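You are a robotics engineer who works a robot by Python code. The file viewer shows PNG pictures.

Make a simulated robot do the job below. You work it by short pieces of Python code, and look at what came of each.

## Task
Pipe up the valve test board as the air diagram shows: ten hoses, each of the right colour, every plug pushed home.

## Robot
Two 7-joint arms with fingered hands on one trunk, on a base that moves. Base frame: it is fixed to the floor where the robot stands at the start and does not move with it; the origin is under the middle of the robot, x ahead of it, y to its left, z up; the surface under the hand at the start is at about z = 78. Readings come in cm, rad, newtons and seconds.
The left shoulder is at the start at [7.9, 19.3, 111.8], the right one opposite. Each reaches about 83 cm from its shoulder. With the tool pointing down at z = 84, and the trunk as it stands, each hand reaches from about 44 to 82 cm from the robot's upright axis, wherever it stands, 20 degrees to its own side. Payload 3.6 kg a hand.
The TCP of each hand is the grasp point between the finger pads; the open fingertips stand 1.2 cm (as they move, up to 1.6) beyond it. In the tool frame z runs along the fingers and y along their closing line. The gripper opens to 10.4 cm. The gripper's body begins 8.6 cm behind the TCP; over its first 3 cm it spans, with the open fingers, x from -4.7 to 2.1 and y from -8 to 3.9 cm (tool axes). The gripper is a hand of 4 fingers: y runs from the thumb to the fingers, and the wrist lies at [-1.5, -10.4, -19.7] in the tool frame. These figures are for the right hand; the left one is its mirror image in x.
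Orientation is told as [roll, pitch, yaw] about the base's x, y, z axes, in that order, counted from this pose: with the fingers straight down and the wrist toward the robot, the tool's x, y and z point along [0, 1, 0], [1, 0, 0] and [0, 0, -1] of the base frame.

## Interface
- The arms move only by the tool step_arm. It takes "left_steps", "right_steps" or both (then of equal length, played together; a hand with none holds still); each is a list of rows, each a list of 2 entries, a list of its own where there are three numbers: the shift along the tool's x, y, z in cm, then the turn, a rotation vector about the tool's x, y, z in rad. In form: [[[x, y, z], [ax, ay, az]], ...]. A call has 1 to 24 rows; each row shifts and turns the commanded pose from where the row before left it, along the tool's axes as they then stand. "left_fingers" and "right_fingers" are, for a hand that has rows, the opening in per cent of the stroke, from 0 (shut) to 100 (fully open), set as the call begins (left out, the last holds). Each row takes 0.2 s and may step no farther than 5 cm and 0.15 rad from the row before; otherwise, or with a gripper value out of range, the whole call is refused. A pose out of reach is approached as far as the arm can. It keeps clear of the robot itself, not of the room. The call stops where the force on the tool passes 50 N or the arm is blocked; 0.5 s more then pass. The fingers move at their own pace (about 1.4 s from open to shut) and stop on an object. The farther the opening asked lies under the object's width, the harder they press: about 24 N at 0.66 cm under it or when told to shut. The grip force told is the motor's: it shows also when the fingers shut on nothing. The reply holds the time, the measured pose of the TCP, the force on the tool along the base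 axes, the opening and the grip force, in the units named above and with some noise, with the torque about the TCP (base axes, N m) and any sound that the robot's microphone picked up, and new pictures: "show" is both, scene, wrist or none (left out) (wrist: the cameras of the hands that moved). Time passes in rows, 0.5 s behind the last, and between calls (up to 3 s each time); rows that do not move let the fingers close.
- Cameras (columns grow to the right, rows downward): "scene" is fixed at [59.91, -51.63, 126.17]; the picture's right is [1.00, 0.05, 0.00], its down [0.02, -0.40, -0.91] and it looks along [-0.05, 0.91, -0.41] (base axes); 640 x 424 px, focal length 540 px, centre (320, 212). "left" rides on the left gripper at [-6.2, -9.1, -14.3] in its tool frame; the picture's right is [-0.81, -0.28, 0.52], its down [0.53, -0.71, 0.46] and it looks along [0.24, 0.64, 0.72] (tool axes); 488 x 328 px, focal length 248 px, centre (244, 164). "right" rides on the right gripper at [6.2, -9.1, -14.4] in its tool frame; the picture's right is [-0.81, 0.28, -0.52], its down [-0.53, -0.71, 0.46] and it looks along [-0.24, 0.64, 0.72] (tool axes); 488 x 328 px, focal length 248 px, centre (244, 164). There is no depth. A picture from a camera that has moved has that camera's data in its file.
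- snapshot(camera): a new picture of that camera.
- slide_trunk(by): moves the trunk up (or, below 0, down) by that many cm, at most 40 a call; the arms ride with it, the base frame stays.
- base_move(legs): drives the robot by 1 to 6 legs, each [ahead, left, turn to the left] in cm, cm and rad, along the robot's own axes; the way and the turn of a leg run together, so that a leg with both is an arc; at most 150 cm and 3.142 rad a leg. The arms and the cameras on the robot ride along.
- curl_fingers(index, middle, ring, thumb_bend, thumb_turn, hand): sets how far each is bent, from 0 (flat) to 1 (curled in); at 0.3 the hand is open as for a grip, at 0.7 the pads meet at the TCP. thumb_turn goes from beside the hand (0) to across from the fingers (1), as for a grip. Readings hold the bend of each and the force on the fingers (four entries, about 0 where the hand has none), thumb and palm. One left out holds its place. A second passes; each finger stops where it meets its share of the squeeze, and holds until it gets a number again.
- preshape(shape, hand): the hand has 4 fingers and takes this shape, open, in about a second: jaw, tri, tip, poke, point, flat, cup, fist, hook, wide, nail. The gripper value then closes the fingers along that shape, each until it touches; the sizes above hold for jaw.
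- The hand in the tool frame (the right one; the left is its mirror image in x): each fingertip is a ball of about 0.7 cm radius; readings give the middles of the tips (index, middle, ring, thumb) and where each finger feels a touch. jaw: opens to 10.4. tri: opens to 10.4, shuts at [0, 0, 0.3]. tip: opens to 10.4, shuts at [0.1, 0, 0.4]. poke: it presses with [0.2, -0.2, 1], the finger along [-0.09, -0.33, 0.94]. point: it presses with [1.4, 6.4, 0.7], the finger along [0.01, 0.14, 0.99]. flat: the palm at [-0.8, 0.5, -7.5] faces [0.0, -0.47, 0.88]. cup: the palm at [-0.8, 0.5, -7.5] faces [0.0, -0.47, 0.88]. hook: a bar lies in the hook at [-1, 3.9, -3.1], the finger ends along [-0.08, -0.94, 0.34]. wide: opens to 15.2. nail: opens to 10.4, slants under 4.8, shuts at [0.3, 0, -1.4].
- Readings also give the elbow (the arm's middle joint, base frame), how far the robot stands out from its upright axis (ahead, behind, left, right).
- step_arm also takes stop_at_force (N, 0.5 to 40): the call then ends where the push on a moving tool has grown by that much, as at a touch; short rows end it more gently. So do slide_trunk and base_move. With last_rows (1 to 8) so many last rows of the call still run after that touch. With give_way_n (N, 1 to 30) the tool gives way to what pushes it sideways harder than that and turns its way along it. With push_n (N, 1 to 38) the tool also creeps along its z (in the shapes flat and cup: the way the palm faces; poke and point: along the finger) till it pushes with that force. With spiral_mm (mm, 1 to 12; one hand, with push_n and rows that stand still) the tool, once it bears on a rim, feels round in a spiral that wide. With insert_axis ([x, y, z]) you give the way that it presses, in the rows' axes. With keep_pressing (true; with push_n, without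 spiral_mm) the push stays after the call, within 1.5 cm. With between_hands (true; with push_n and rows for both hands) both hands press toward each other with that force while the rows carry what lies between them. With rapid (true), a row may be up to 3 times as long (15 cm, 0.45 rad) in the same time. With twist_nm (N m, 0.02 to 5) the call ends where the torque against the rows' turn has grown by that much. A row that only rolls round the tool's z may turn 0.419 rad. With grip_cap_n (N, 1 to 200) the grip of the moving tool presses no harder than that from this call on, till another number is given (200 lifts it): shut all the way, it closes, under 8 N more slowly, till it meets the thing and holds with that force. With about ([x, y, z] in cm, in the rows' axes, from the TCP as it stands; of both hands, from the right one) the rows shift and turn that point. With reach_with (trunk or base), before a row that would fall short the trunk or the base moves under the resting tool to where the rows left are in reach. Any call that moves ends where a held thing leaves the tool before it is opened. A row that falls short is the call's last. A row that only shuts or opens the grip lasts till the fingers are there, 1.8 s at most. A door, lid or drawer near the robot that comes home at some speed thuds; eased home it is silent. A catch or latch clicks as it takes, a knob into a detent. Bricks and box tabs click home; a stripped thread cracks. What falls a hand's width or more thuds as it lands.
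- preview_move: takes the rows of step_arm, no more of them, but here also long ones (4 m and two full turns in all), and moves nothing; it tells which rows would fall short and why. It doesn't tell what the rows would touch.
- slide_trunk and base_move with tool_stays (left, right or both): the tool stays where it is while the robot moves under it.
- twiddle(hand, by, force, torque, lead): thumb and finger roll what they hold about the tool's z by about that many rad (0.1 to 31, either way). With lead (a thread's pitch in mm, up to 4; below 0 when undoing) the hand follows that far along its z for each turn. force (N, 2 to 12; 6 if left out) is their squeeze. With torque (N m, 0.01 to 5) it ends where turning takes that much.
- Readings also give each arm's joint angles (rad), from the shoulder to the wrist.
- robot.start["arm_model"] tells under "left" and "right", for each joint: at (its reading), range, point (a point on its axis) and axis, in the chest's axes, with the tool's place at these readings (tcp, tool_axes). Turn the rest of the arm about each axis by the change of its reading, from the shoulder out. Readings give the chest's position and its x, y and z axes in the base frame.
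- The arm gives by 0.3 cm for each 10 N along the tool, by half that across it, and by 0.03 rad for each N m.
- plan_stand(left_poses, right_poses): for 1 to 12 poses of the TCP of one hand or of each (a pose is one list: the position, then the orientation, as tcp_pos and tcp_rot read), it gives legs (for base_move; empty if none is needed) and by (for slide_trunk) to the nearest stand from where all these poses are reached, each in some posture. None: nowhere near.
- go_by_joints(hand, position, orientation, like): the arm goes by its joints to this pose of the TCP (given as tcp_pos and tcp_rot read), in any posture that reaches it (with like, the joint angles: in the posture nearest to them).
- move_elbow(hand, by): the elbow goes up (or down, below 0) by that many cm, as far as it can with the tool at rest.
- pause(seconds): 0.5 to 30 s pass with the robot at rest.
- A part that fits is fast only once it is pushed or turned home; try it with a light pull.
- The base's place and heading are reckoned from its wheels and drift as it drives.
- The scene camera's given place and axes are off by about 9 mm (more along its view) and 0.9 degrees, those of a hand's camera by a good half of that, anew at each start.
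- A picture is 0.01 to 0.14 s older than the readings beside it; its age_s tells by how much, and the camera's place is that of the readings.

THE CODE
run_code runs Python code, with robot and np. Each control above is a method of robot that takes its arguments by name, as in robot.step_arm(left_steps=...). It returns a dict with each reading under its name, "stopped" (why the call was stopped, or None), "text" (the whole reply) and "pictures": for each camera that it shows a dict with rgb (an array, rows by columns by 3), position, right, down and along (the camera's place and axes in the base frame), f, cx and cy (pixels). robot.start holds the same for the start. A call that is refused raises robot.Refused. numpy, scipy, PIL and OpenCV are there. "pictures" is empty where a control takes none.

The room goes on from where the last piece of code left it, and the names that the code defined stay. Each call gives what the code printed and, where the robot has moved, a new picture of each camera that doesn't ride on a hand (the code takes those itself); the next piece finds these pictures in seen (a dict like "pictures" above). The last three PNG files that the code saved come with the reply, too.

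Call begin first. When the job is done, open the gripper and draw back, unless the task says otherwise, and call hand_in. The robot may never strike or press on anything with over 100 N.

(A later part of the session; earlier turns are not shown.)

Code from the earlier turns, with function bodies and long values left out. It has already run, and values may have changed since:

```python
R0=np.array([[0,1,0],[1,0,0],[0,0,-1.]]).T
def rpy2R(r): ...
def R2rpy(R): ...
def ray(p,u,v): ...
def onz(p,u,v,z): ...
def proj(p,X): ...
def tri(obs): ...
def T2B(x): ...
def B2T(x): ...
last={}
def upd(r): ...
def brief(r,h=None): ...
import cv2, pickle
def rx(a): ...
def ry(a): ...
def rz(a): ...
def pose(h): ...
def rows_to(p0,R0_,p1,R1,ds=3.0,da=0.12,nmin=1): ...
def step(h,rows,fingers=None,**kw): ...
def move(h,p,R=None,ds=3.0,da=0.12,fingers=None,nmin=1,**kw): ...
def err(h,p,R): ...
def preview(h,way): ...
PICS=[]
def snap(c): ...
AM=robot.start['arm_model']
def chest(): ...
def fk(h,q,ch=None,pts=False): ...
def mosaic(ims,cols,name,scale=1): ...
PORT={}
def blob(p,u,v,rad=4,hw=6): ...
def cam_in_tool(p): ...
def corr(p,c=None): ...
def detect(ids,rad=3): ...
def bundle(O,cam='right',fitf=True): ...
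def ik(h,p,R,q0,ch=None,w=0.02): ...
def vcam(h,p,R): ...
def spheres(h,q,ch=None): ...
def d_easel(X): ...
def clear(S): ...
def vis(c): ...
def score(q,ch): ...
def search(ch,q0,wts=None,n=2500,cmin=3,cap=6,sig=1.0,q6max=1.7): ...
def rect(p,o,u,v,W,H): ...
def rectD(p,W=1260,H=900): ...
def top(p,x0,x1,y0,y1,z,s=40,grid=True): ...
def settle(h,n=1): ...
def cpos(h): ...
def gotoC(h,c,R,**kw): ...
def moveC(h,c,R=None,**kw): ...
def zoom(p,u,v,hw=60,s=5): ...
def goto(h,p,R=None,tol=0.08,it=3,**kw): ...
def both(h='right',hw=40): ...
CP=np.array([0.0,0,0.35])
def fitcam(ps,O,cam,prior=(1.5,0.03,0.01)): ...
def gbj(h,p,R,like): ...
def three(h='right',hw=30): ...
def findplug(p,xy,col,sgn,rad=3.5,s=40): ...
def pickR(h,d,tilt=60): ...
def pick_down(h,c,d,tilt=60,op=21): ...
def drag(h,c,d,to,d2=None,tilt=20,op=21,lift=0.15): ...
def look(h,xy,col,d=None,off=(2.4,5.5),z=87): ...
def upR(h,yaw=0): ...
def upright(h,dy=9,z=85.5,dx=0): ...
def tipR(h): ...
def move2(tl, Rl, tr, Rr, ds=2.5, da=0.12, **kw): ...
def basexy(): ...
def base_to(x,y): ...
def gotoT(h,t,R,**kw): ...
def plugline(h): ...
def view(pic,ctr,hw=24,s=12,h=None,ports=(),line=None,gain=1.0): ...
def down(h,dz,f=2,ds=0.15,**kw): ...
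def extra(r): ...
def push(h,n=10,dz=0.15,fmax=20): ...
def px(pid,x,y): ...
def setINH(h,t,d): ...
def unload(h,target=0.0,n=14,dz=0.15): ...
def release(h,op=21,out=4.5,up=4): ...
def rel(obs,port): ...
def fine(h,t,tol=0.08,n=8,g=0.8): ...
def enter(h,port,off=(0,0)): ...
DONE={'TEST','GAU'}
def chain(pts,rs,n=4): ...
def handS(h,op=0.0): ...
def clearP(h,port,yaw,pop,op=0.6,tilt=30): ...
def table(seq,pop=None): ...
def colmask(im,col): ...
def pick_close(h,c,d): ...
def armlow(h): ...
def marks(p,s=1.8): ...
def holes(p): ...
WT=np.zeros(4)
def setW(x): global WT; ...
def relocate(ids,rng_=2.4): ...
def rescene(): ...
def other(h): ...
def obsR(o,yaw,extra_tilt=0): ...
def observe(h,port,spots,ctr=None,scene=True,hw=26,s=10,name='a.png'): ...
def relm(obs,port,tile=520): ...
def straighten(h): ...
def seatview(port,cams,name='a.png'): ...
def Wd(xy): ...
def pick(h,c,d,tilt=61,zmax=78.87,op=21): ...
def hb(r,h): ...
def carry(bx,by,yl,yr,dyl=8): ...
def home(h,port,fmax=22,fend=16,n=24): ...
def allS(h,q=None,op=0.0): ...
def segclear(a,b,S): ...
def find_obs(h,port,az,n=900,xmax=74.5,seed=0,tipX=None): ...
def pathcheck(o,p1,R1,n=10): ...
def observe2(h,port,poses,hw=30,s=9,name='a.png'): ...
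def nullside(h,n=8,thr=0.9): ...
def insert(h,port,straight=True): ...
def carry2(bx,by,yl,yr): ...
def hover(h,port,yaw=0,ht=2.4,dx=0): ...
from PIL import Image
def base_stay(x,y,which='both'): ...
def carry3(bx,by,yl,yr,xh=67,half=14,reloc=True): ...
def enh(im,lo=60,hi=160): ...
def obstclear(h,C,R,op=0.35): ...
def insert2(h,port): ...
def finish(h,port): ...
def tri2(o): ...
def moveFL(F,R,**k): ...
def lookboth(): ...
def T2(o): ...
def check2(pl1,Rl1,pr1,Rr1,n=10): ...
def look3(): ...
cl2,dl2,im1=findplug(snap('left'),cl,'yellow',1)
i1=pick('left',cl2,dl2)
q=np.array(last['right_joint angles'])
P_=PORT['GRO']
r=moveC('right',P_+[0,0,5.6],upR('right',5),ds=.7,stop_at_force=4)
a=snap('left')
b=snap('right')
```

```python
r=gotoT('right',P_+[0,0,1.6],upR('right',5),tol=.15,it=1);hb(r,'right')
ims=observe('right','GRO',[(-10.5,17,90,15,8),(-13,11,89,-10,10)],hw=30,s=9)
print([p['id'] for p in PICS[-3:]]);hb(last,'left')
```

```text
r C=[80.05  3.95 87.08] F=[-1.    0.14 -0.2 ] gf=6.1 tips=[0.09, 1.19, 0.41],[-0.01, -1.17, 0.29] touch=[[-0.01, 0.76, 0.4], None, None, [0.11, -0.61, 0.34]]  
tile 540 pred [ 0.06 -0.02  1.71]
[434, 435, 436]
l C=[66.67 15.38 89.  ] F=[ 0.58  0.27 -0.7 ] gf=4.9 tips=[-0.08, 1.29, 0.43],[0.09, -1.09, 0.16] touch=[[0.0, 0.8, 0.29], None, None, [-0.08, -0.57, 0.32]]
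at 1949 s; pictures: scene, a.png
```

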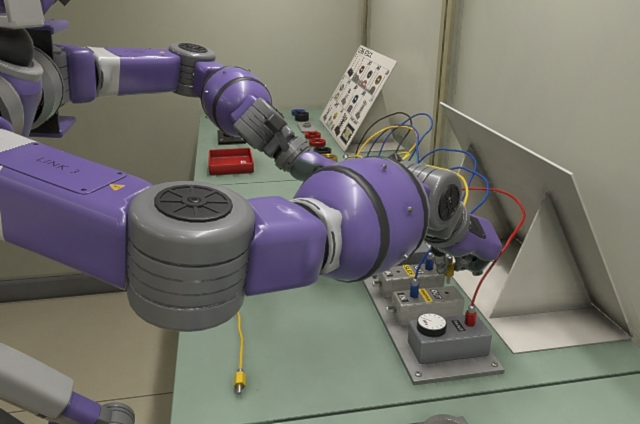

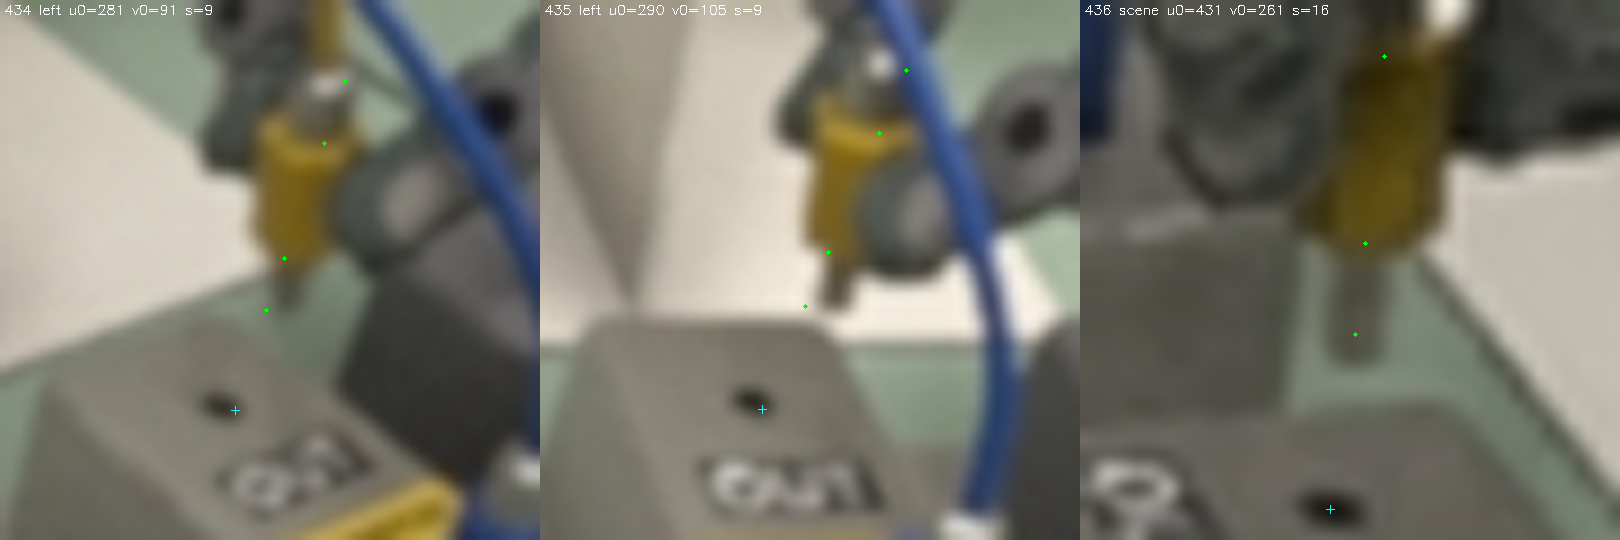

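```python
t,d=relm({434:((219,407),(287,298),(325,82)),435:((754,402),(835,297),(880,62)),436:((1332,508),(1355,345),(1392,60))},'GRO',540)
setINH('right',t,d)
R=straighten('right');print(np.degrees(R2rpy(R)))
for y in (0,5,15,25,35): print(y,[tuple(np.round(clearP('right','GRO',y,DONE,.3,tilt=tl),2)) for tl in (30,36,42)])
```

```text
tip-port [-0.15 -0.48  2.1 ] [array([-0.2, -0.1]), array([0.2, 0.3]), array([ 0.1, -0.1])] dir [-0.08 -0.14 -0.99]
INH right (array([-1.54, -0.26,  2.48]), array([-0.59, -0.09,  0.8 ]))
[36.57 -5.27  4.76]
0 [(np.float64(1.42), np.float64(-0.34)), (np.float64(1.46), np.float64(-1.22)), (np.float64(1.05), np.float64(-1.79))]
5 [(np.float64(1.58), np.float64(-0.18)), (np.float64(1.61), np.float64(-1.14)), (np.float64(1.34), np.float64(-1.77))]
15 [(np.float64(1.88), np.float64(0.28)), (np.float64(1.94), np.float64(-0.52)), (np.float64(1.56), np.float64(-0.91))]
25 [(np.float64(2.21), np.float64(0.89)), (np.float64(2.27), np.float64(0.32)), (np.float64(2.1), np.float64(0.13))]
35 [(np.float64(2.52), np.float64(1.48)), (np.float64(2.55), np.float64(0.86)), (np.float64(2.56), np.float64(0.08))]
at 1949 s; pictures: none, as the robot has not moved
```

```python
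d=np.array([-.05,-.15,-1]);d/=np.linalg.norm(d);setINH('right',t,d)
R=rz(3)@straighten('right');print(np.degrees(R2rpy(R)))
r=gotoT('right',P_+[0,0,1.3],R,tol=.15,it=1);hb(r,'right')
ims=observe('right','GRO',[(-13,11,89,-10,10),(-10.5,17,90,15,8)],hw=30,s=9)
print([p['id'] for p in PICS[-3:]]);hb(last,'left')
```

```text
INH right (array([-1.54, -0.26,  2.48]), array([-0.6 , -0.06,  0.8 ]))
[37.18 -3.69  7.85]
r C=[80.09  4.16 86.45] F=[-0.15  0.24  1.  ] gf=5.2 tips=[0.09, 1.1, 0.32],[-0.01, -1.17, 0.29] touch=[[0.07, 0.67, 0.32], None, None, [0.14, -0.57, 0.38]]  
tile 540 pred [-0.01  0.08  1.27]
[437, 438, 439]
l C=[69.55 21.18 89.86] F=[-0.3   0.48 -0.9 ] gf=5.4 tips=[-0.08, 1.29, 0.43],[0.07, -1.05, 0.27] touch=[[0.03, 0.82, 0.25], None, None, [-0.02, -0.61, 0.31]]
at 1954 s; pictures: scene, a.png
```

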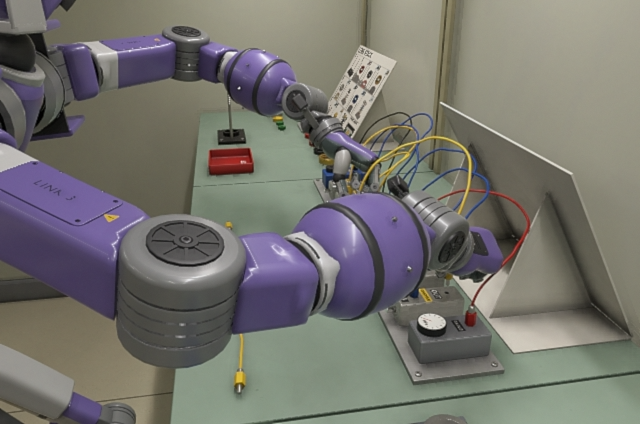

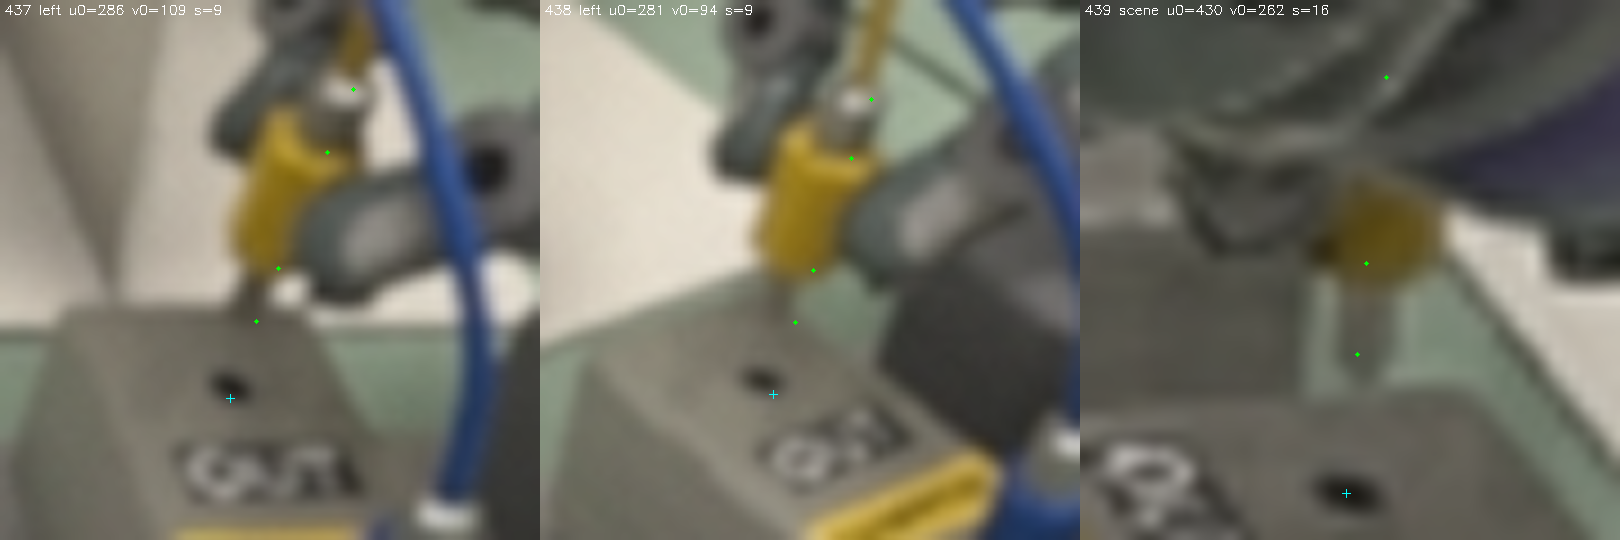

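```python
t,d=relm({437:((230,386),(246,305),(343,92)),438:((763,380),(777,308),(855,100)),439:((1348,495),(1364,360),None)},'GRO',540)
setINH('right',t,plugline('right')[1])
fine('right',P_+[0,0,0.6])
ok=insert2('right','GRO');print(ok)
a=snap('left');s=snap('scene')
mosaic([view(a,P_+[0,0,1.5],30,9),view(s,P_+[0,0,1.5],18,15)],2,'a.png')
```

```text
tip-port [0.1  0.15 1.42] [array([0.3, 0.3]), array([-0.2,  0. ]), array([ 0.1, -0.2])] dir [ 0.02  0.02 -1.  ]
INH right (array([-1.54, -0.14,  2.57]), array([-0.6 , -0.06,  0.8 ]))
fine 3 [ 0.03 -0.07  0.12]
fine 1 [-0.01 -0.07  0.16]
r C=[79.98  3.89 84.91] F=[-0.41 -0.42  0.1 ] gf=5.7 tips=[0.09, 1.1, 0.32],[-0.01, -1.17, 0.29] touch=[[0.07, 0.63, 0.39], None, None, [0.19, -0.68, 0.45]]  
tip [ 0.03 -0.1  -0.37]
-0.56:3 -0.60:4 -0.85:6 -0.85:5 -0.97:7 -1.00:9 -1.05:9 -1.18:11 -1.28:13 -1.58:10['heard: snap'] -1.63:12 -1.62:14 -1.64:16 -1.67:17
end [ 0.03 -0.04 -1.67] [-1.66 -1.35 17.4 ] [26.5, 0.0, 0.1, 0.1, 29.1, 0.1] [[0.2, 0.54, 0.44], None, None, [0.21, -0.69, 0.26]]
unloaded [79.98  4.01 83.64] [4.38 1.52 0.7 ] 24.2 []
unloaded [79.99  4.03 83.74] [ 3.38  2.07 -4.8 ] 23.8 []
True
at 1976 s; pictures: scene, a.png
```

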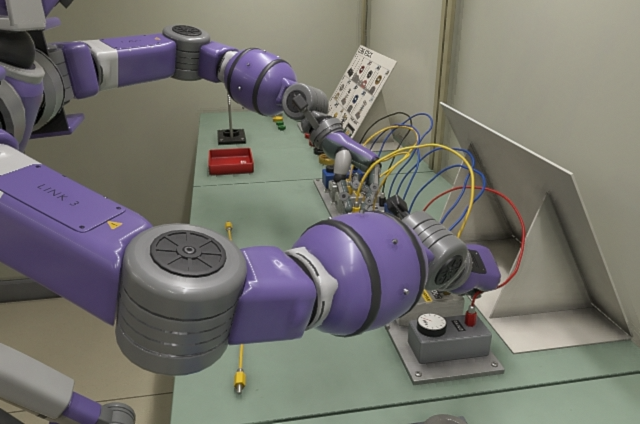

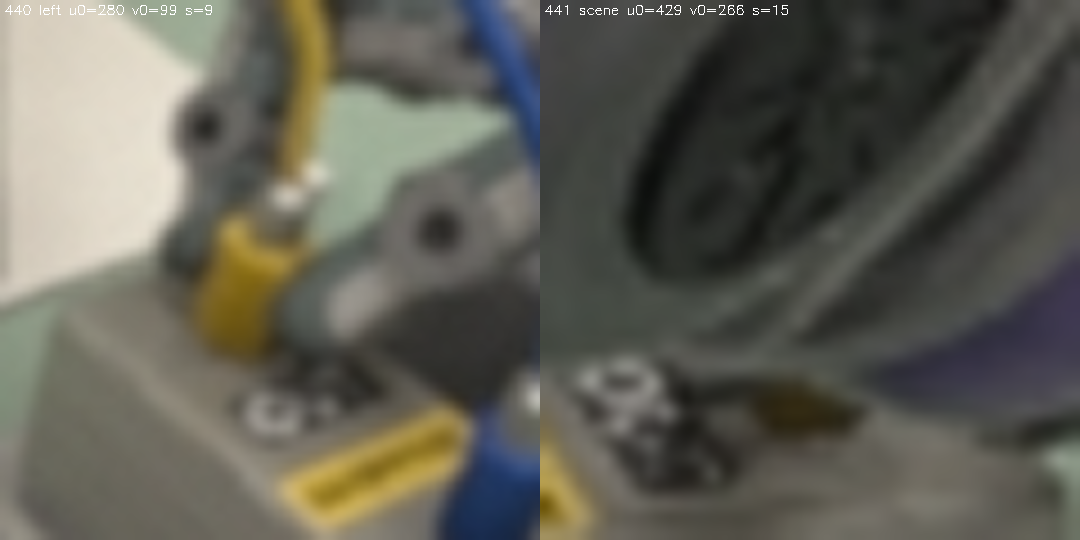

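```python
release('right',op=20,out=3.3,up=5.5)
r=moveC('right',[72,-0.5,90.5],rx(30)@R0,ds=1,stop_at_force=4);hb(r,'right')
r=moveC('right',[62,-4,90],rx(15)@R0,ds=1.5,stop_at_force=5);hb(r,'right');hb(r,'left')
s=snap('scene');a=snap('left');b=snap('right')
mosaic([cv2.resize(x['rgb'],None,fx=1.6,fy=1.6,interpolation=cv2.INTER_CUBIC) for x in (a,b)],2,'a.png')
q=np.array(last['left_joint angles'])
for y in (90,97,105):
    R=upR('left',y);qq,e=ik('left',PORT['B4']+[0,0,1.3]-R@CP,R,np.array([2.035,0.147,-1.707,1.211,0.86,-1.817,2.831]));print(y,qq.round(2),round(e,3))
```

```text
r C=[80.36  0.79 89.6 ] F=[-0.46  0.21 -0.3 ] gf=0.0 tips=[-0.01, 1.79, 0.24],[-0.04, -1.88, 0.27] touch=None  
r C=[71.85 -0.61 90.45] F=[ 0.05 -0.63 -0.4 ] gf=0.0 tips=[-0.01, 1.79, 0.24],[-0.04, -1.88, 0.27] touch=None  
r C=[62.03 -3.88 89.96] F=[0.85 0.1  0.2 ] gf=0.0 tips=[-0.01, 1.79, 0.24],[-0.04, -1.88, 0.27] touch=None  
l C=[69.51 21.31 90.03] F=[-0.44 -0.1   0.1 ] gf=5.1 tips=[-0.1, 1.3, 0.4],[-0.01, -1.02, 0.17] touch=[[0.02, 0.87, 0.28], None, None, [-0.07, -0.48, 0.34]]  
90 [ 2.    0.25 -1.75  1.42  0.81 -1.8   2.89] 0.0
97 [ 1.98  0.2  -1.72  1.32  0.85 -1.86  2.95] 0.0
105 [ 1.93  0.13 -1.63  1.19  0.81 -1.95  2.97] 0.0
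at 1990 s; pictures: scene, a.png
```

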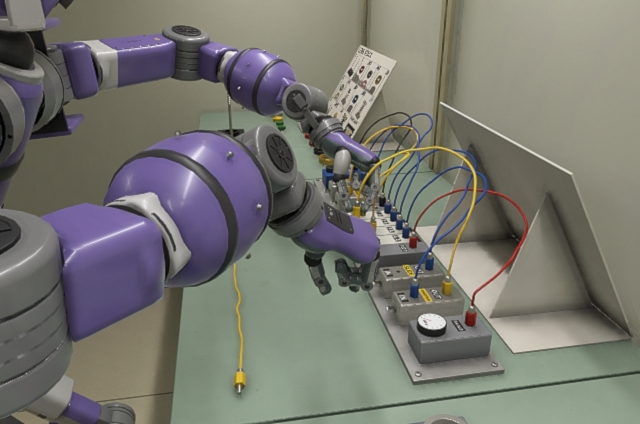

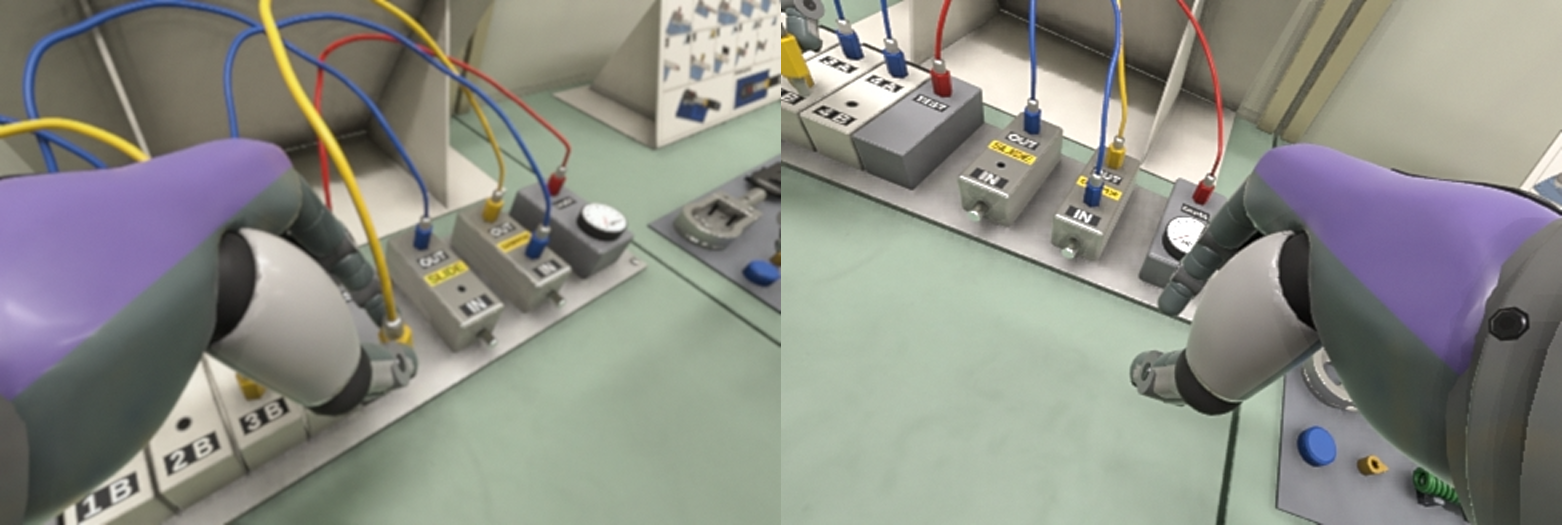

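```python
r=moveC('right',[58,-6,90],R0)
base_stay(6.5,11.5)
r=moveC('left',[66,22,90.5],upR('left',10),ds=1.2);r=settle('left',2);hb(r,'left')
a=snap('left');b=snap('right');relocate([a['id'],b['id']],0.8)
mosaic([marks(a,1.6),marks(b,1.6)],2,'b.png')
r=moveC('left',[66,22,91],upR('left',50),ds=1.2,da=0.08);hb(r,'left')
r=moveC('left',[68,PORT['B4'][1],90],upR('left',97),ds=1.2,da=0.08);hb(r,'left');print(last['left_joint angles'])
a=snap('left');mosaic([marks(a,1.6)],1,'a.png')
```

```text
base [ 6.59 11.91] 1.9698604685322283 None
l C=[65.85 21.86 90.59] F=[0.6  0.37 0.1 ] gf=5.3 tips=[-0.1, 1.3, 0.4],[-0.01, -1.02, 0.17] touch=[[0.04, 0.75, 0.32], None, None, [-0.09, -0.43, 0.33]]  
world shift [ 1.11  2.23 -0.01  0.95] score 1.9 2 rms 0.21
l C=[66.17 22.16 90.97] F=[-0.48 -0.3   0.  ] gf=5.8 tips=[-0.1, 1.3, 0.4],[-0.01, -1.02, 0.17] touch=[[-0.01, 0.75, 0.3], None, None, [-0.09, -0.47, 0.31]]  
l C=[68.08 23.24 90.08] F=[ 0.25 -0.68 -0.4 ] gf=5.1 tips=[-0.1, 1.3, 0.4],[0.03, -1.14, 0.15] touch=[[0.06, 0.73, 0.31], None, None, [-0.13, -0.52, 0.38]]  
[2.194, 0.201, -1.841, 1.419, 1.08, -1.864, 3.009]
at 2000 s; pictures: scene, b.png, a.png
```

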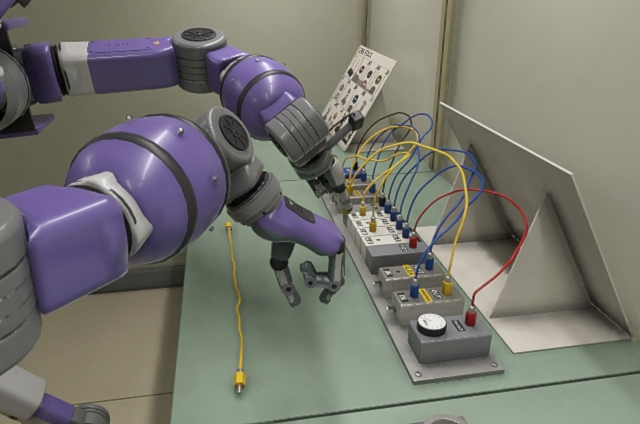

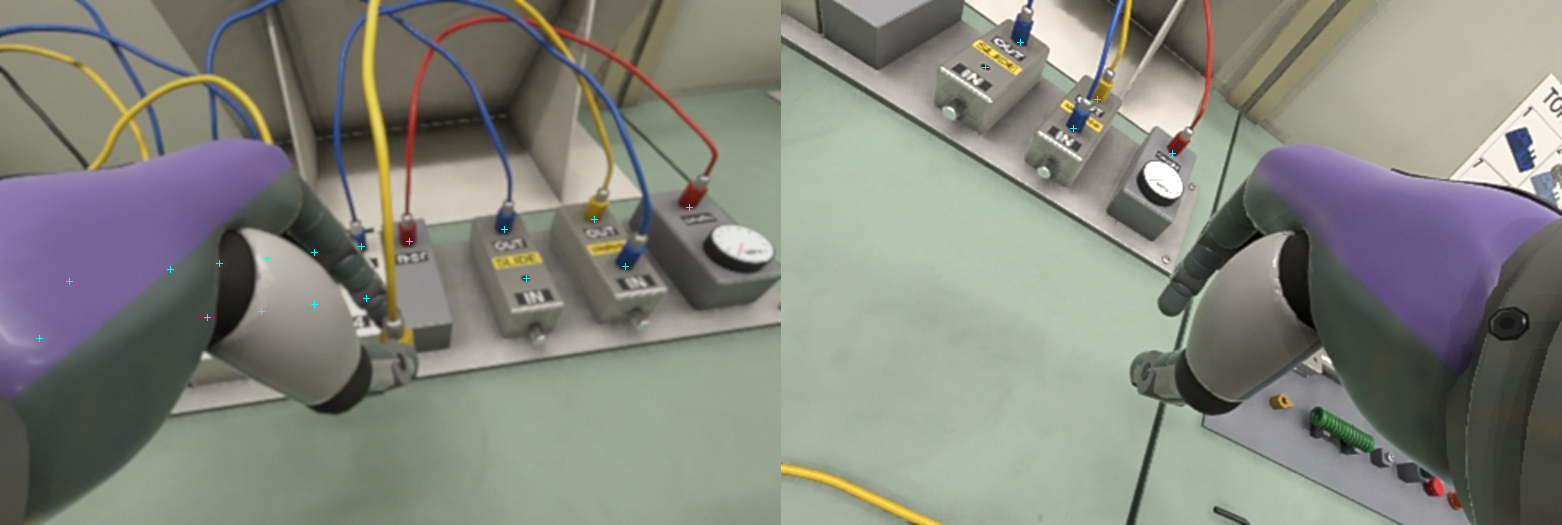

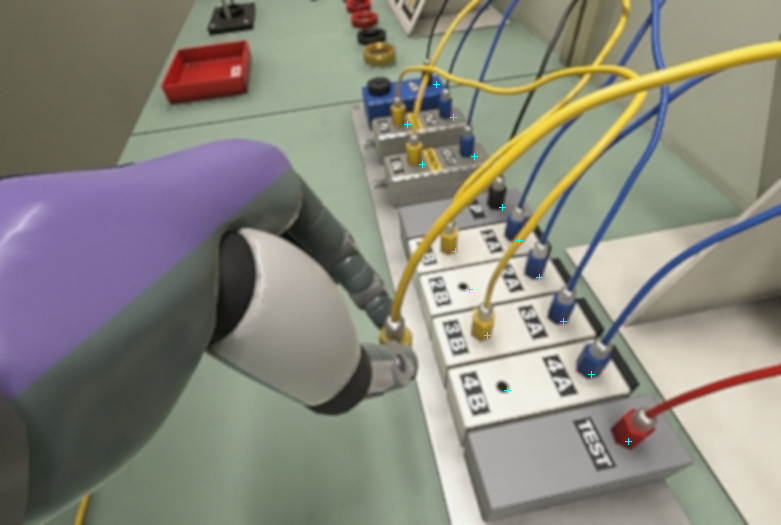

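```python
setW([0.9,2.3,-0.02,2.0]);relocate([a['id'],a['id']-1,a['id']-2],0.8);rescene()
hover('left','B4',yaw=-99,dx=-1.5,ht=2)
print(last['left_joint angles'])
O2=find_obs('left','B4',68)
P_=PORT['B4'];OA=(np.array([57,P_[1]-16,86.]),rx(35)@R0)
observe2('left','B4',[OA,O2[:2]])
print([p['id'] for p in PICS[-3:]])
```

```text
world shift [0.77 2.37 0.06 1.84] score 2.9 4 rms 0.77
l C=[72.33 23.3  87.28] F=[0.  0.  0.1] gf=5.7 tips=[-0.1, 1.3, 0.4],[0.03, -1.08, 0.14] touch=[[0.03, 0.75, 0.32], None, None, [0.0, -0.49, 0.36]]  
[2.004, 0.112, -1.651, 1.112, 0.82, -1.857, 2.815]
obs -4.4 pen 0.0 dist 26.3 az 67 el 28 tcp [62.41 12.46 83.15] rpy [ 28. -10. -19.] cl 2.5
path [7.1 5.3 0. ]
path [2.5 2.3 0. ]
pred [-1.61 -0.04  1.9 ]
[449, 450, 451]
at 2017 s; pictures: scene, a.png
```

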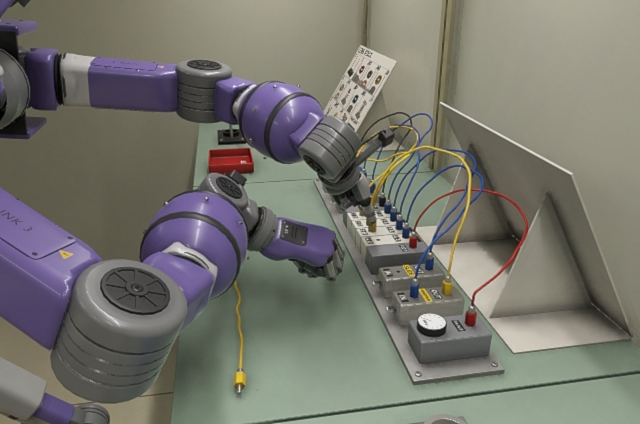

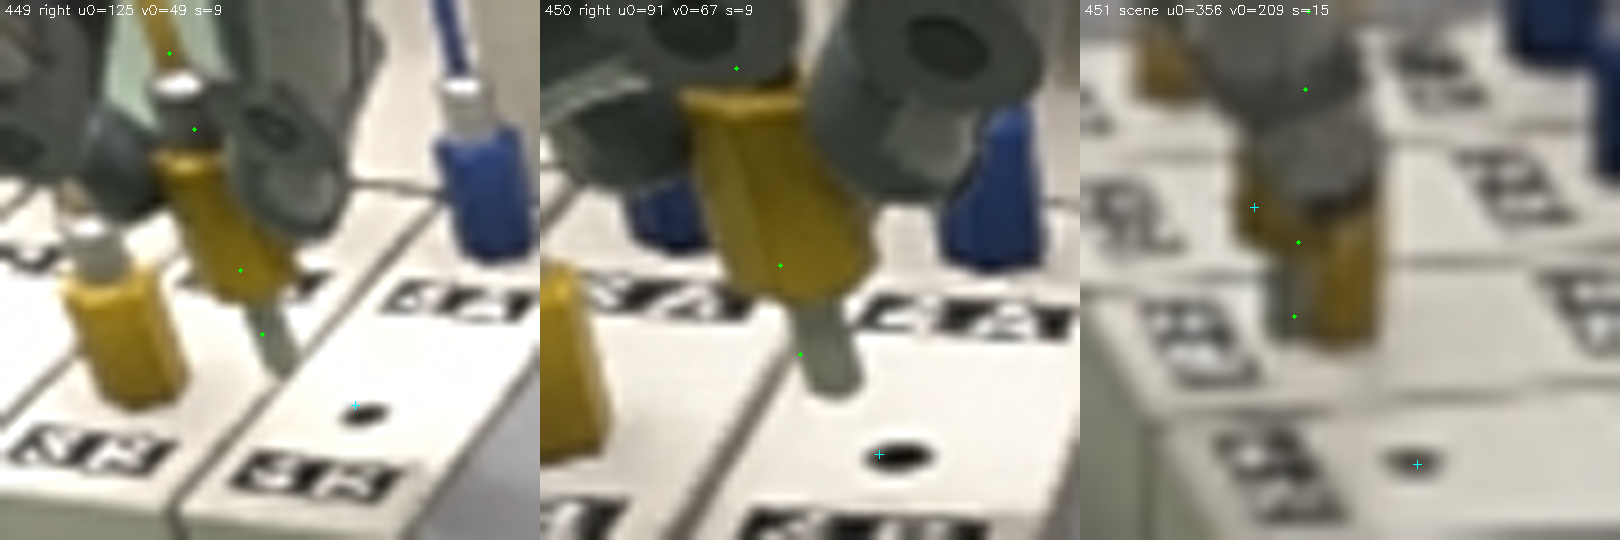

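```python
t,d=relm({449:((364,414),(280,358),(178,82)),450:((898,457),(835,377),(750,90)),451:((1413,463),(1290,328),None)},'B4',540)
setINH('left',t,d)
r=moveC('right',cpos('right')+[-1,-2,0])
R=straighten('left');print(np.degrees(R2rpy(R)))
r=gotoT('left',P_+[0,0,0.8],R,tol=.15,it=1);fine('left',P_+[0,0,0.6]);hb(r,'left')
O2=find_obs('left','B4',68)
observe2('left','B4',[O2[:2],OA])
print([p['id'] for p in PICS[-3:]])
```

```text
tip-port [-1.66 -0.16  1.95] [array([ 0. , -0.2]), array([-0.3, -0.3]), array([-0.1,  0.3])] dir [-0.04 -0.07 -1.  ]
INH left (array([ 1.32, -0.13,  2.86]), array([ 0.52, -0.07,  0.85]))
[-31.68  -4.03  99.01]
fine 2 [ 0.01  0.   -0.07]
l C=[73.92 23.28 86.08] F=[-0.07 -0.7  -0.2 ] gf=6.0 tips=[-0.11, 1.19, 0.39],[0.01, -1.06, 0.37] touch=[[-0.01, 0.71, 0.35], None, None, [-0.01, -0.57, 0.31]]  
obs -4.1 pen 0.0 dist 26.1 az 68 el 23 tcp [65.41  8.2  83.51] rpy [ 18. -27. -21.] cl 3.2
path [2.5 2.1 0. ]
path [3.1 2.5 0. ]
pred [0.01 0.01 0.53]
[452, 453, 454]
at 2027 s; pictures: scene, a.png
```

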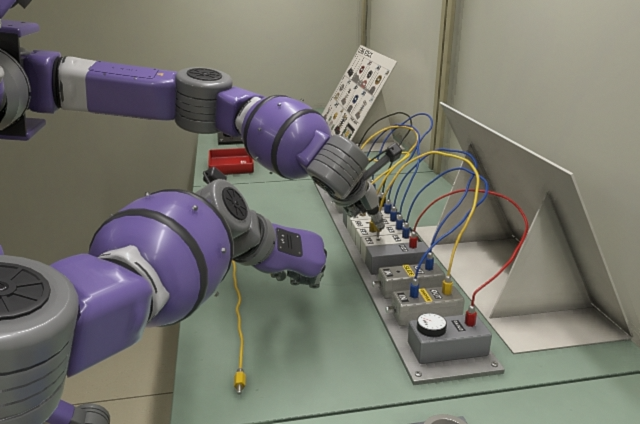

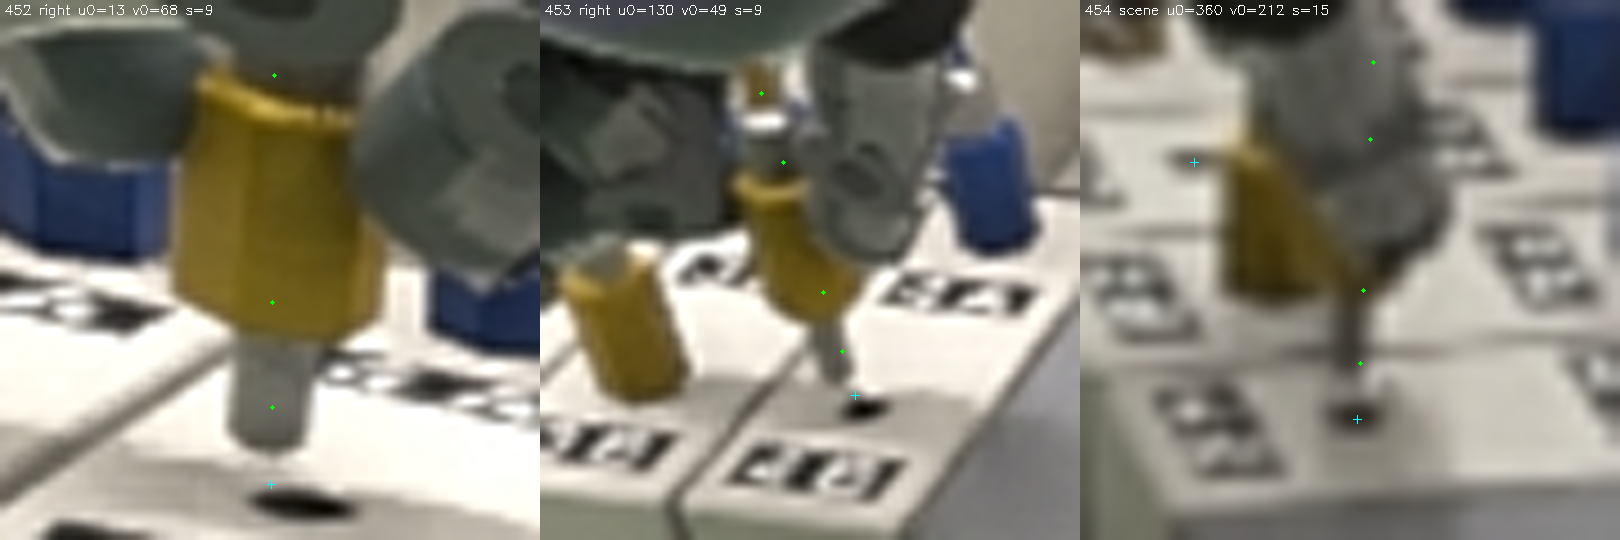

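```python
t,d=relm({452:((302,504),(267,422),(290,95)),453:((865,409),(837,367),(763,120)),454:((1353,416),(1349,372),None)},'B4',540)
setINH('left',t,d)
ok=insert2('left','B4');print(ok)
a=snap('right');s=snap('scene')
mosaic([view(a,P_+[0,0,1.5],30,9),view(s,P_+[0,0,1.5],18,15)],2,'a.png')
```

```text
tip-port [0.02 0.26 0.62] [array([0.2, 1.1]), array([0.2, 0.4]), array([ 0.1, -0.8])] dir [ 0.06  0.07 -1.  ]
INH left (array([1.35, 0.12, 3.01]), array([ 0.46, -0.01,  0.89]))
fine 1 [-0.1  -0.    0.08]
l C=[73.94 23.   85.33] F=[-0.21 -0.46 -0.6 ] gf=6.8 tips=[-0.2, 1.22, 0.41],[-0.1, -1.11, 0.3] touch=[[0.04, 0.72, 0.42], None, None, [-0.1, -0.52, 0.27]] stopped in row 7 (left hand): the force on the tool changed by as much 
tip [ 0.05 -0.   -0.35]
-0.51:1 -0.60:3 -0.70:3 -0.80:4 -0.99:6 -0.98:7 -1.10:10 -1.15:10 -1.41:9['heard: snap'] -1.60:10 -1.63:14 -1.65:17
end [ 0.03  0.18 -1.65] [ 2.21 -0.22 17.  ] [26.3, 0.0, 0.0, 0.1, 25.8, 0.0] [[-0.03, 0.81, 0.31], None, None, [-0.11, -0.42, 0.17]]
unloaded [73.81 23.17 84.26] [ 1.22  1.66 -0.5 ] 24.4 []
unloaded [73.92 23.03 84.2 ] [ 0.47  1.12 -3.6 ] 24.0 []
True
at 2044 s; pictures: scene, a.png
```

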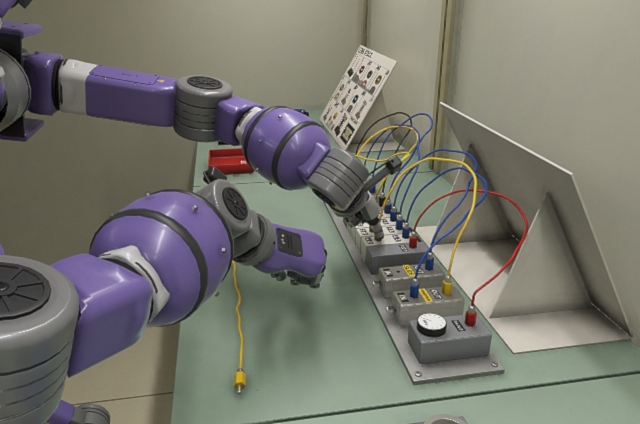

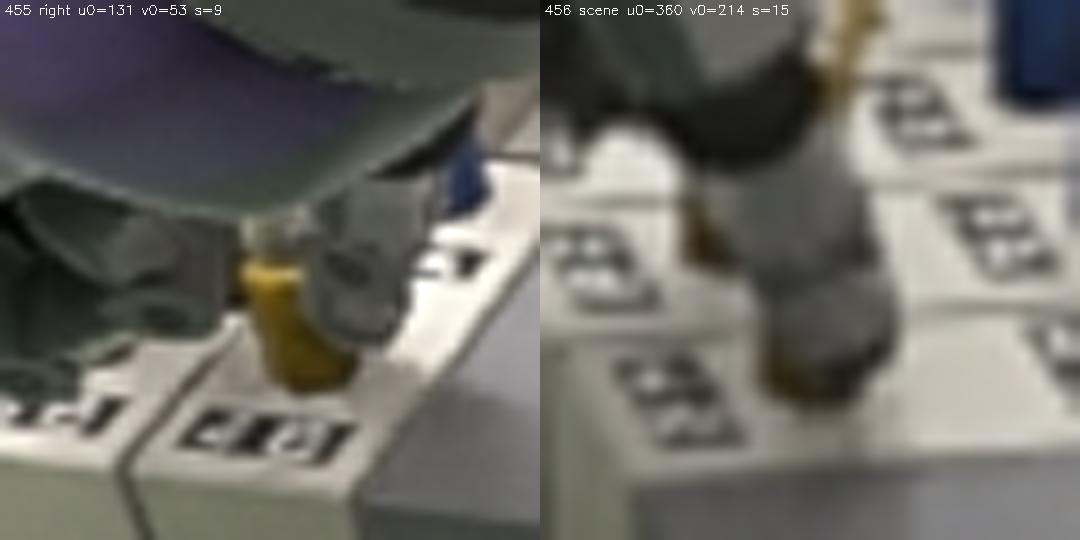

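```python
r=moveC('right',[54,-5,89],R0)
release('left',op=17,out=5)
r=moveC('left',[63,25,92],rz(60)@rx(-25)@R0,ds=1.5,stop_at_force=5);hb(r,'left')
r=moveC('left',[56,36,92],R0);r=settle('left')
s=snap('scene');Image.fromarray(cv2.resize(s['rgb'][80:400,280:560],None,fx=3,fy=3,interpolation=cv2.INTER_CUBIC)).save('s.png')
base_to(-5,18)
cl,dl,im1=look('left',[46.4,41.6],'yellow');cr,dr,im2=look('right',[48.1,-6.2],'yellow')
mosaic([im1,im2],2,'b.png')
```

```text
l C=[68.86 21.97 88.39] F=[0.26 0.25 0.  ] gf=0.1 tips=[0.0, 1.66, 0.43],[-0.04, -1.71, 0.33] touch=None  
l C=[62.95 24.88 91.93] F=[0.31 0.44 0.2 ] gf=0.0 tips=[0.0, 1.66, 0.43],[-0.04, -1.71, 0.33] touch=None  
base [-5.67 17.94] 2.199043586584558 None
left yellow [46.26 41.87] [-0.07  1.  ]
right yellow [48.45 -6.2 ] [-0.06 -1.  ]
at 2067 s; pictures: scene, s.png, b.png
```

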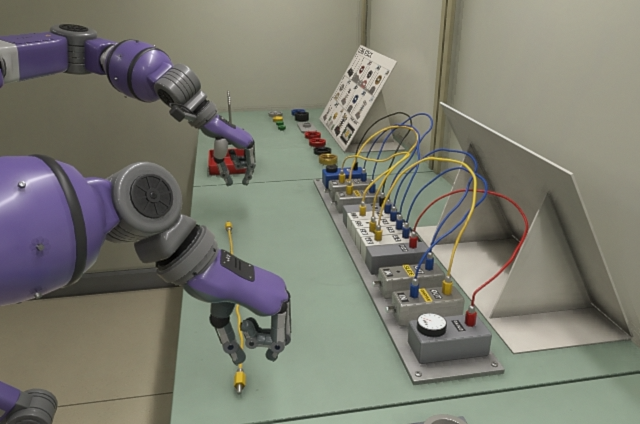

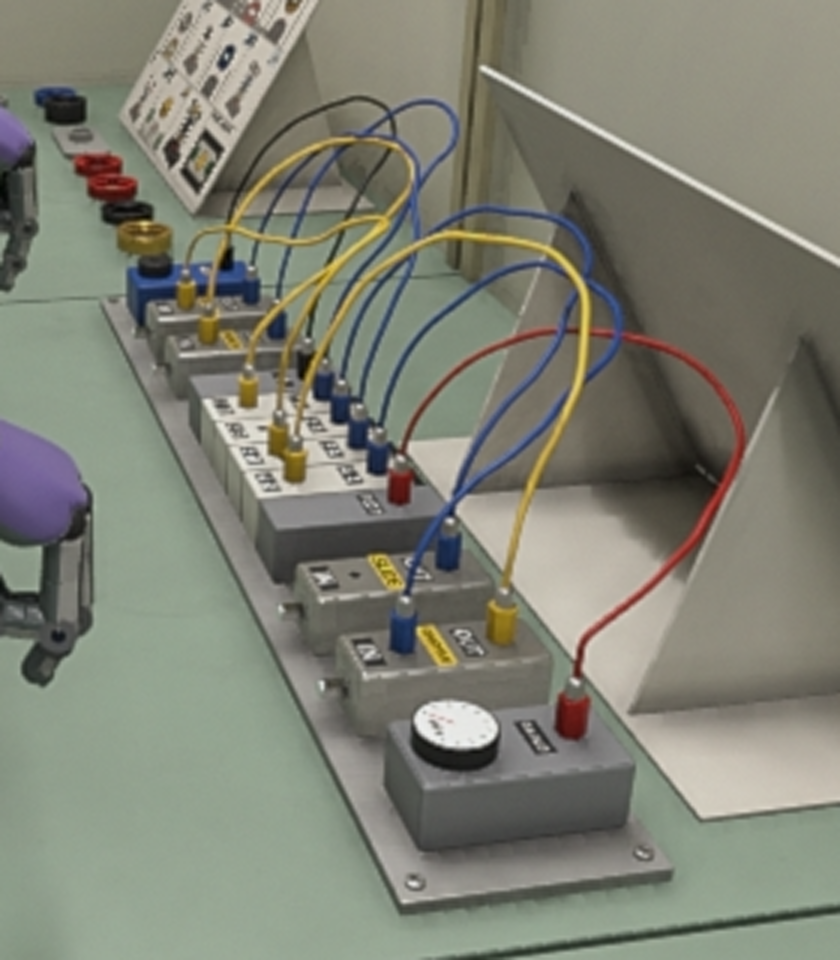

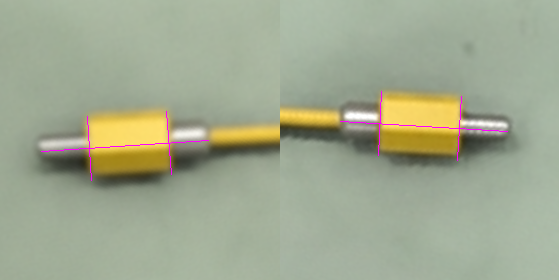

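```python
i1=pick('right',cr,dr)
upright('right',dy=5.5)
cl2,dl2,im1=findplug(snap('left'),cl,'yellow',1);print(cl2,dl2)
b=snap('right')
mosaic([cv2.resize(i1[0],(328,328)),cv2.resize(im1,(328,328)),b['rgb']],3,'a.png')
```

```text
arm low 89.41315746319702 [1.969, 0.541, -1.936, 1.808, 0.464, -2.0, 1.031]
STOPPED stopped in row 12 (right hand): the force on the tool changed by as much as was asked; the commanded pose now lies on the row's line, as far along as the tool got
r C=[48.36 -5.76 78.67] F=[-0.12  0.34  0.4 ] gf=7.8 tips=[0.14, 1.28, 0.34],[-0.06, -1.33, 0.24] touch=[[0.1, 0.94, 0.3], None, None, [0.03, -0.77, 0.2]] stopped in row 12 (right hand): the force on the tool changed by as mu 
target [48.47 -5.8 ]
r C=[48.35 -5.75 78.7 ] F=[0.29 0.34 1.  ] gf=2.7 tips=[0.15, 1.33, 0.47],[0.01, -1.29, 0.32] touch=[[0.08, 0.82, 0.43], None, None, [0.17, -0.64, 0.21]]  
r C=[48.41 -5.86 79.56] F=[ 0.03 -0.73 -1.2 ] gf=4.0 tips=[0.08, 1.43, 0.39],[0.01, -1.29, 0.32] touch=[[0.05, 0.86, 0.35], None, None, [0.07, -0.78, 0.32]]  
r C=[48.42 -5.84 79.55] F=[-0.7  -0.35 -0.9 ] gf=5.4 tips=[0.07, 1.25, 0.29],[0.07, -1.37, 0.19] touch=[[-0.02, 0.78, 0.34], None, None, [0.1, -0.75, 0.22]]  
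r C=[48.49 -0.56 85.57] F=[ 0.24  0.15 -0.2 ] gf=5.3 tips=[0.07, 1.25, 0.29],[0.07, -1.37, 0.19] touch=[[0.02, 0.76, 0.34], None, None, [0.2, -0.77, 0.34]]  
[46.4  42.17] [-0.07  1.  ]
at 2086 s; pictures: scene, a.png
```

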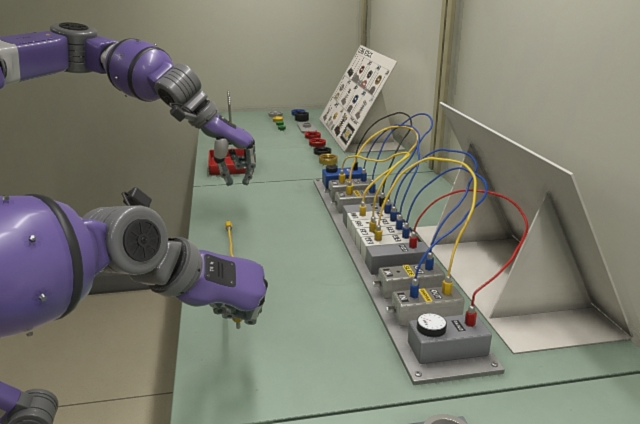

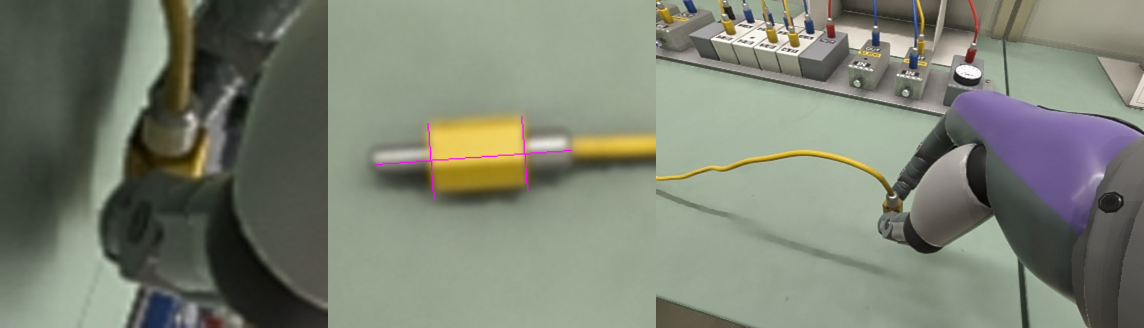

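```python
i1=pick('left',cl2,dl2)
upright('left',dy=9,z=87)
a=snap('left');b=snap('right')
mosaic([cv2.resize(i1[0],(328,328)),a['rgb'],b['rgb']],3,'a.png')
for y in (0,-10,-20,-30,-45,-60): print(y,[tuple(np.round(clearP('right','SLI',y,DONE,.4,tilt=tl),2)) for tl in (30,38)])
for y in (-85,-90,-94,-98,-102): print(y,np.round(clearP('left','B2',y,DONE,.35),2))
```

```text
arm low 89.59306080827862 [2.098, 0.379, -2.142, 1.796, 0.648, -1.929, 1.199]
STOPPED stopped in row 12 (left hand): the force on the tool changed by as much as was asked; the commanded pose now lies on the row's line, as far along as the tool got
l C=[46.51 41.73 78.62] F=[ 0.88 -0.21 -0.3 ] gf=0.1 tips=[0.07, 1.76, 0.31],[0.0, -1.93, 0.33] touch=None stopped in row 12 (left hand): the force on the tool changed by as muc 
target [46.43 41.77]
l C=[46.52 41.75 78.65] F=[ 0.22 -0.36  1.7 ] gf=4.3 tips=[-0.15, 1.32, 0.33],[0.04, -1.22, 0.34] touch=[[-0.11, 0.84, 0.53], None, None, [-0.16, -0.67, 0.38]]  
l C=[46.4  41.74 79.52] F=[ 0.63  0.47 -1.6 ] gf=3.3 tips=[-0.11, 1.25, 0.51],[0.03, -1.28, 0.32] touch=[[-0.07, 0.79, 0.34], None, None, [-0.15, -0.67, 0.49]]  
l C=[46.4  41.7  79.51] F=[ 0.44 -0.31 -0.2 ] gf=5.1 tips=[-0.05, 1.31, 0.39],[0.02, -1.19, 0.36] touch=[[-0.03, 0.76, 0.41], None, None, [-0.23, -0.69, 0.44]]  
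l C=[46.35 32.75 87.03] F=[ 0.22 -0.36  0.1 ] gf=5.4 tips=[-0.05, 1.21, 0.4],[0.02, -1.19, 0.36] touch=[[0.03, 0.76, 0.38], None, None, [-0.17, -0.75, 0.39]]  
0 [(np.float64(1.45), np.float64(-0.7)), (np.float64(1.37), np.float64(-1.44))]
-10 [(np.float64(1.18), np.float64(-1.11)), (np.float64(0.4), np.float64(-1.74))]
-20 [(np.float64(0.65), np.float64(-1.14)), (np.float64(-0.01), np.float64(-1.34))]
-30 [(np.float64(0.69), np.float64(-0.17)), (np.float64(0.32), np.float64(-0.08))]
-45 [(np.float64(1.62), np.float64(1.29)), (np.float64(1.43), np.float64(1.22))]
-60 [(np.float64(2.59), np.float64(2.48)), (np.float64(2.43), np.float64(2.36))]
-85 [-0.03 -0.12]
-90 [0.13 0.17]
-94 [0.23 0.35]
-98 [0.05 0.16]
-102 [-0.1  -0.07]
at 2105 s; pictures: scene, a.png
```

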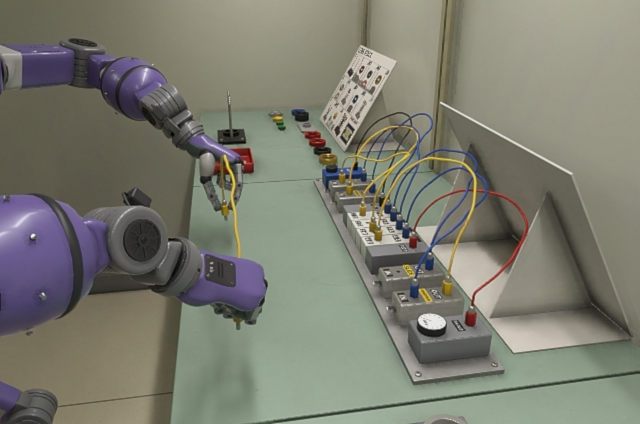

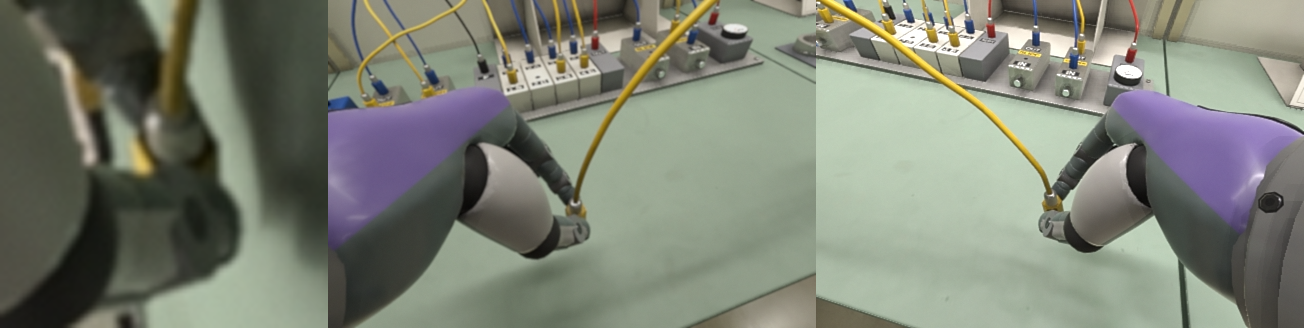

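```python
carry3(6.5,20,36,6,xh=66,reloc=False)
a,b=PICS[-2],PICS[-1];setW([WT[0],WT[1],-0.02,2.1]);relocate([a['id'],b['id']],1.0)
mosaic([marks(a,1.6),marks(b,1.6)],2,'b.png')
```

```text
base [ 6.95 20.21] 2.3136351456107227 None
l C=[65.86 36.09 90.05] F=[-0.31 -0.85  0.6 ] gf=5.1 tips=[-0.05, 1.32, 0.44],[-0.08, -1.22, 0.22] touch=[[-0.02, 0.74, 0.46], None, None, [-0.11, -0.52, 0.49]]  
r C=[65.95  6.13 89.89] F=[0.09 0.39 0.4 ] gf=5.6 tips=[0.06, 1.32, 0.23],[0.0, -1.17, 0.14] touch=[[-0.01, 0.76, 0.16], None, None, [0.13, -0.63, 0.26]]  
world shift [ 0.79  2.48 -0.08  2.05] score 2.9 4 rms 0.51
at 2110 s; pictures: scene, b.png
```

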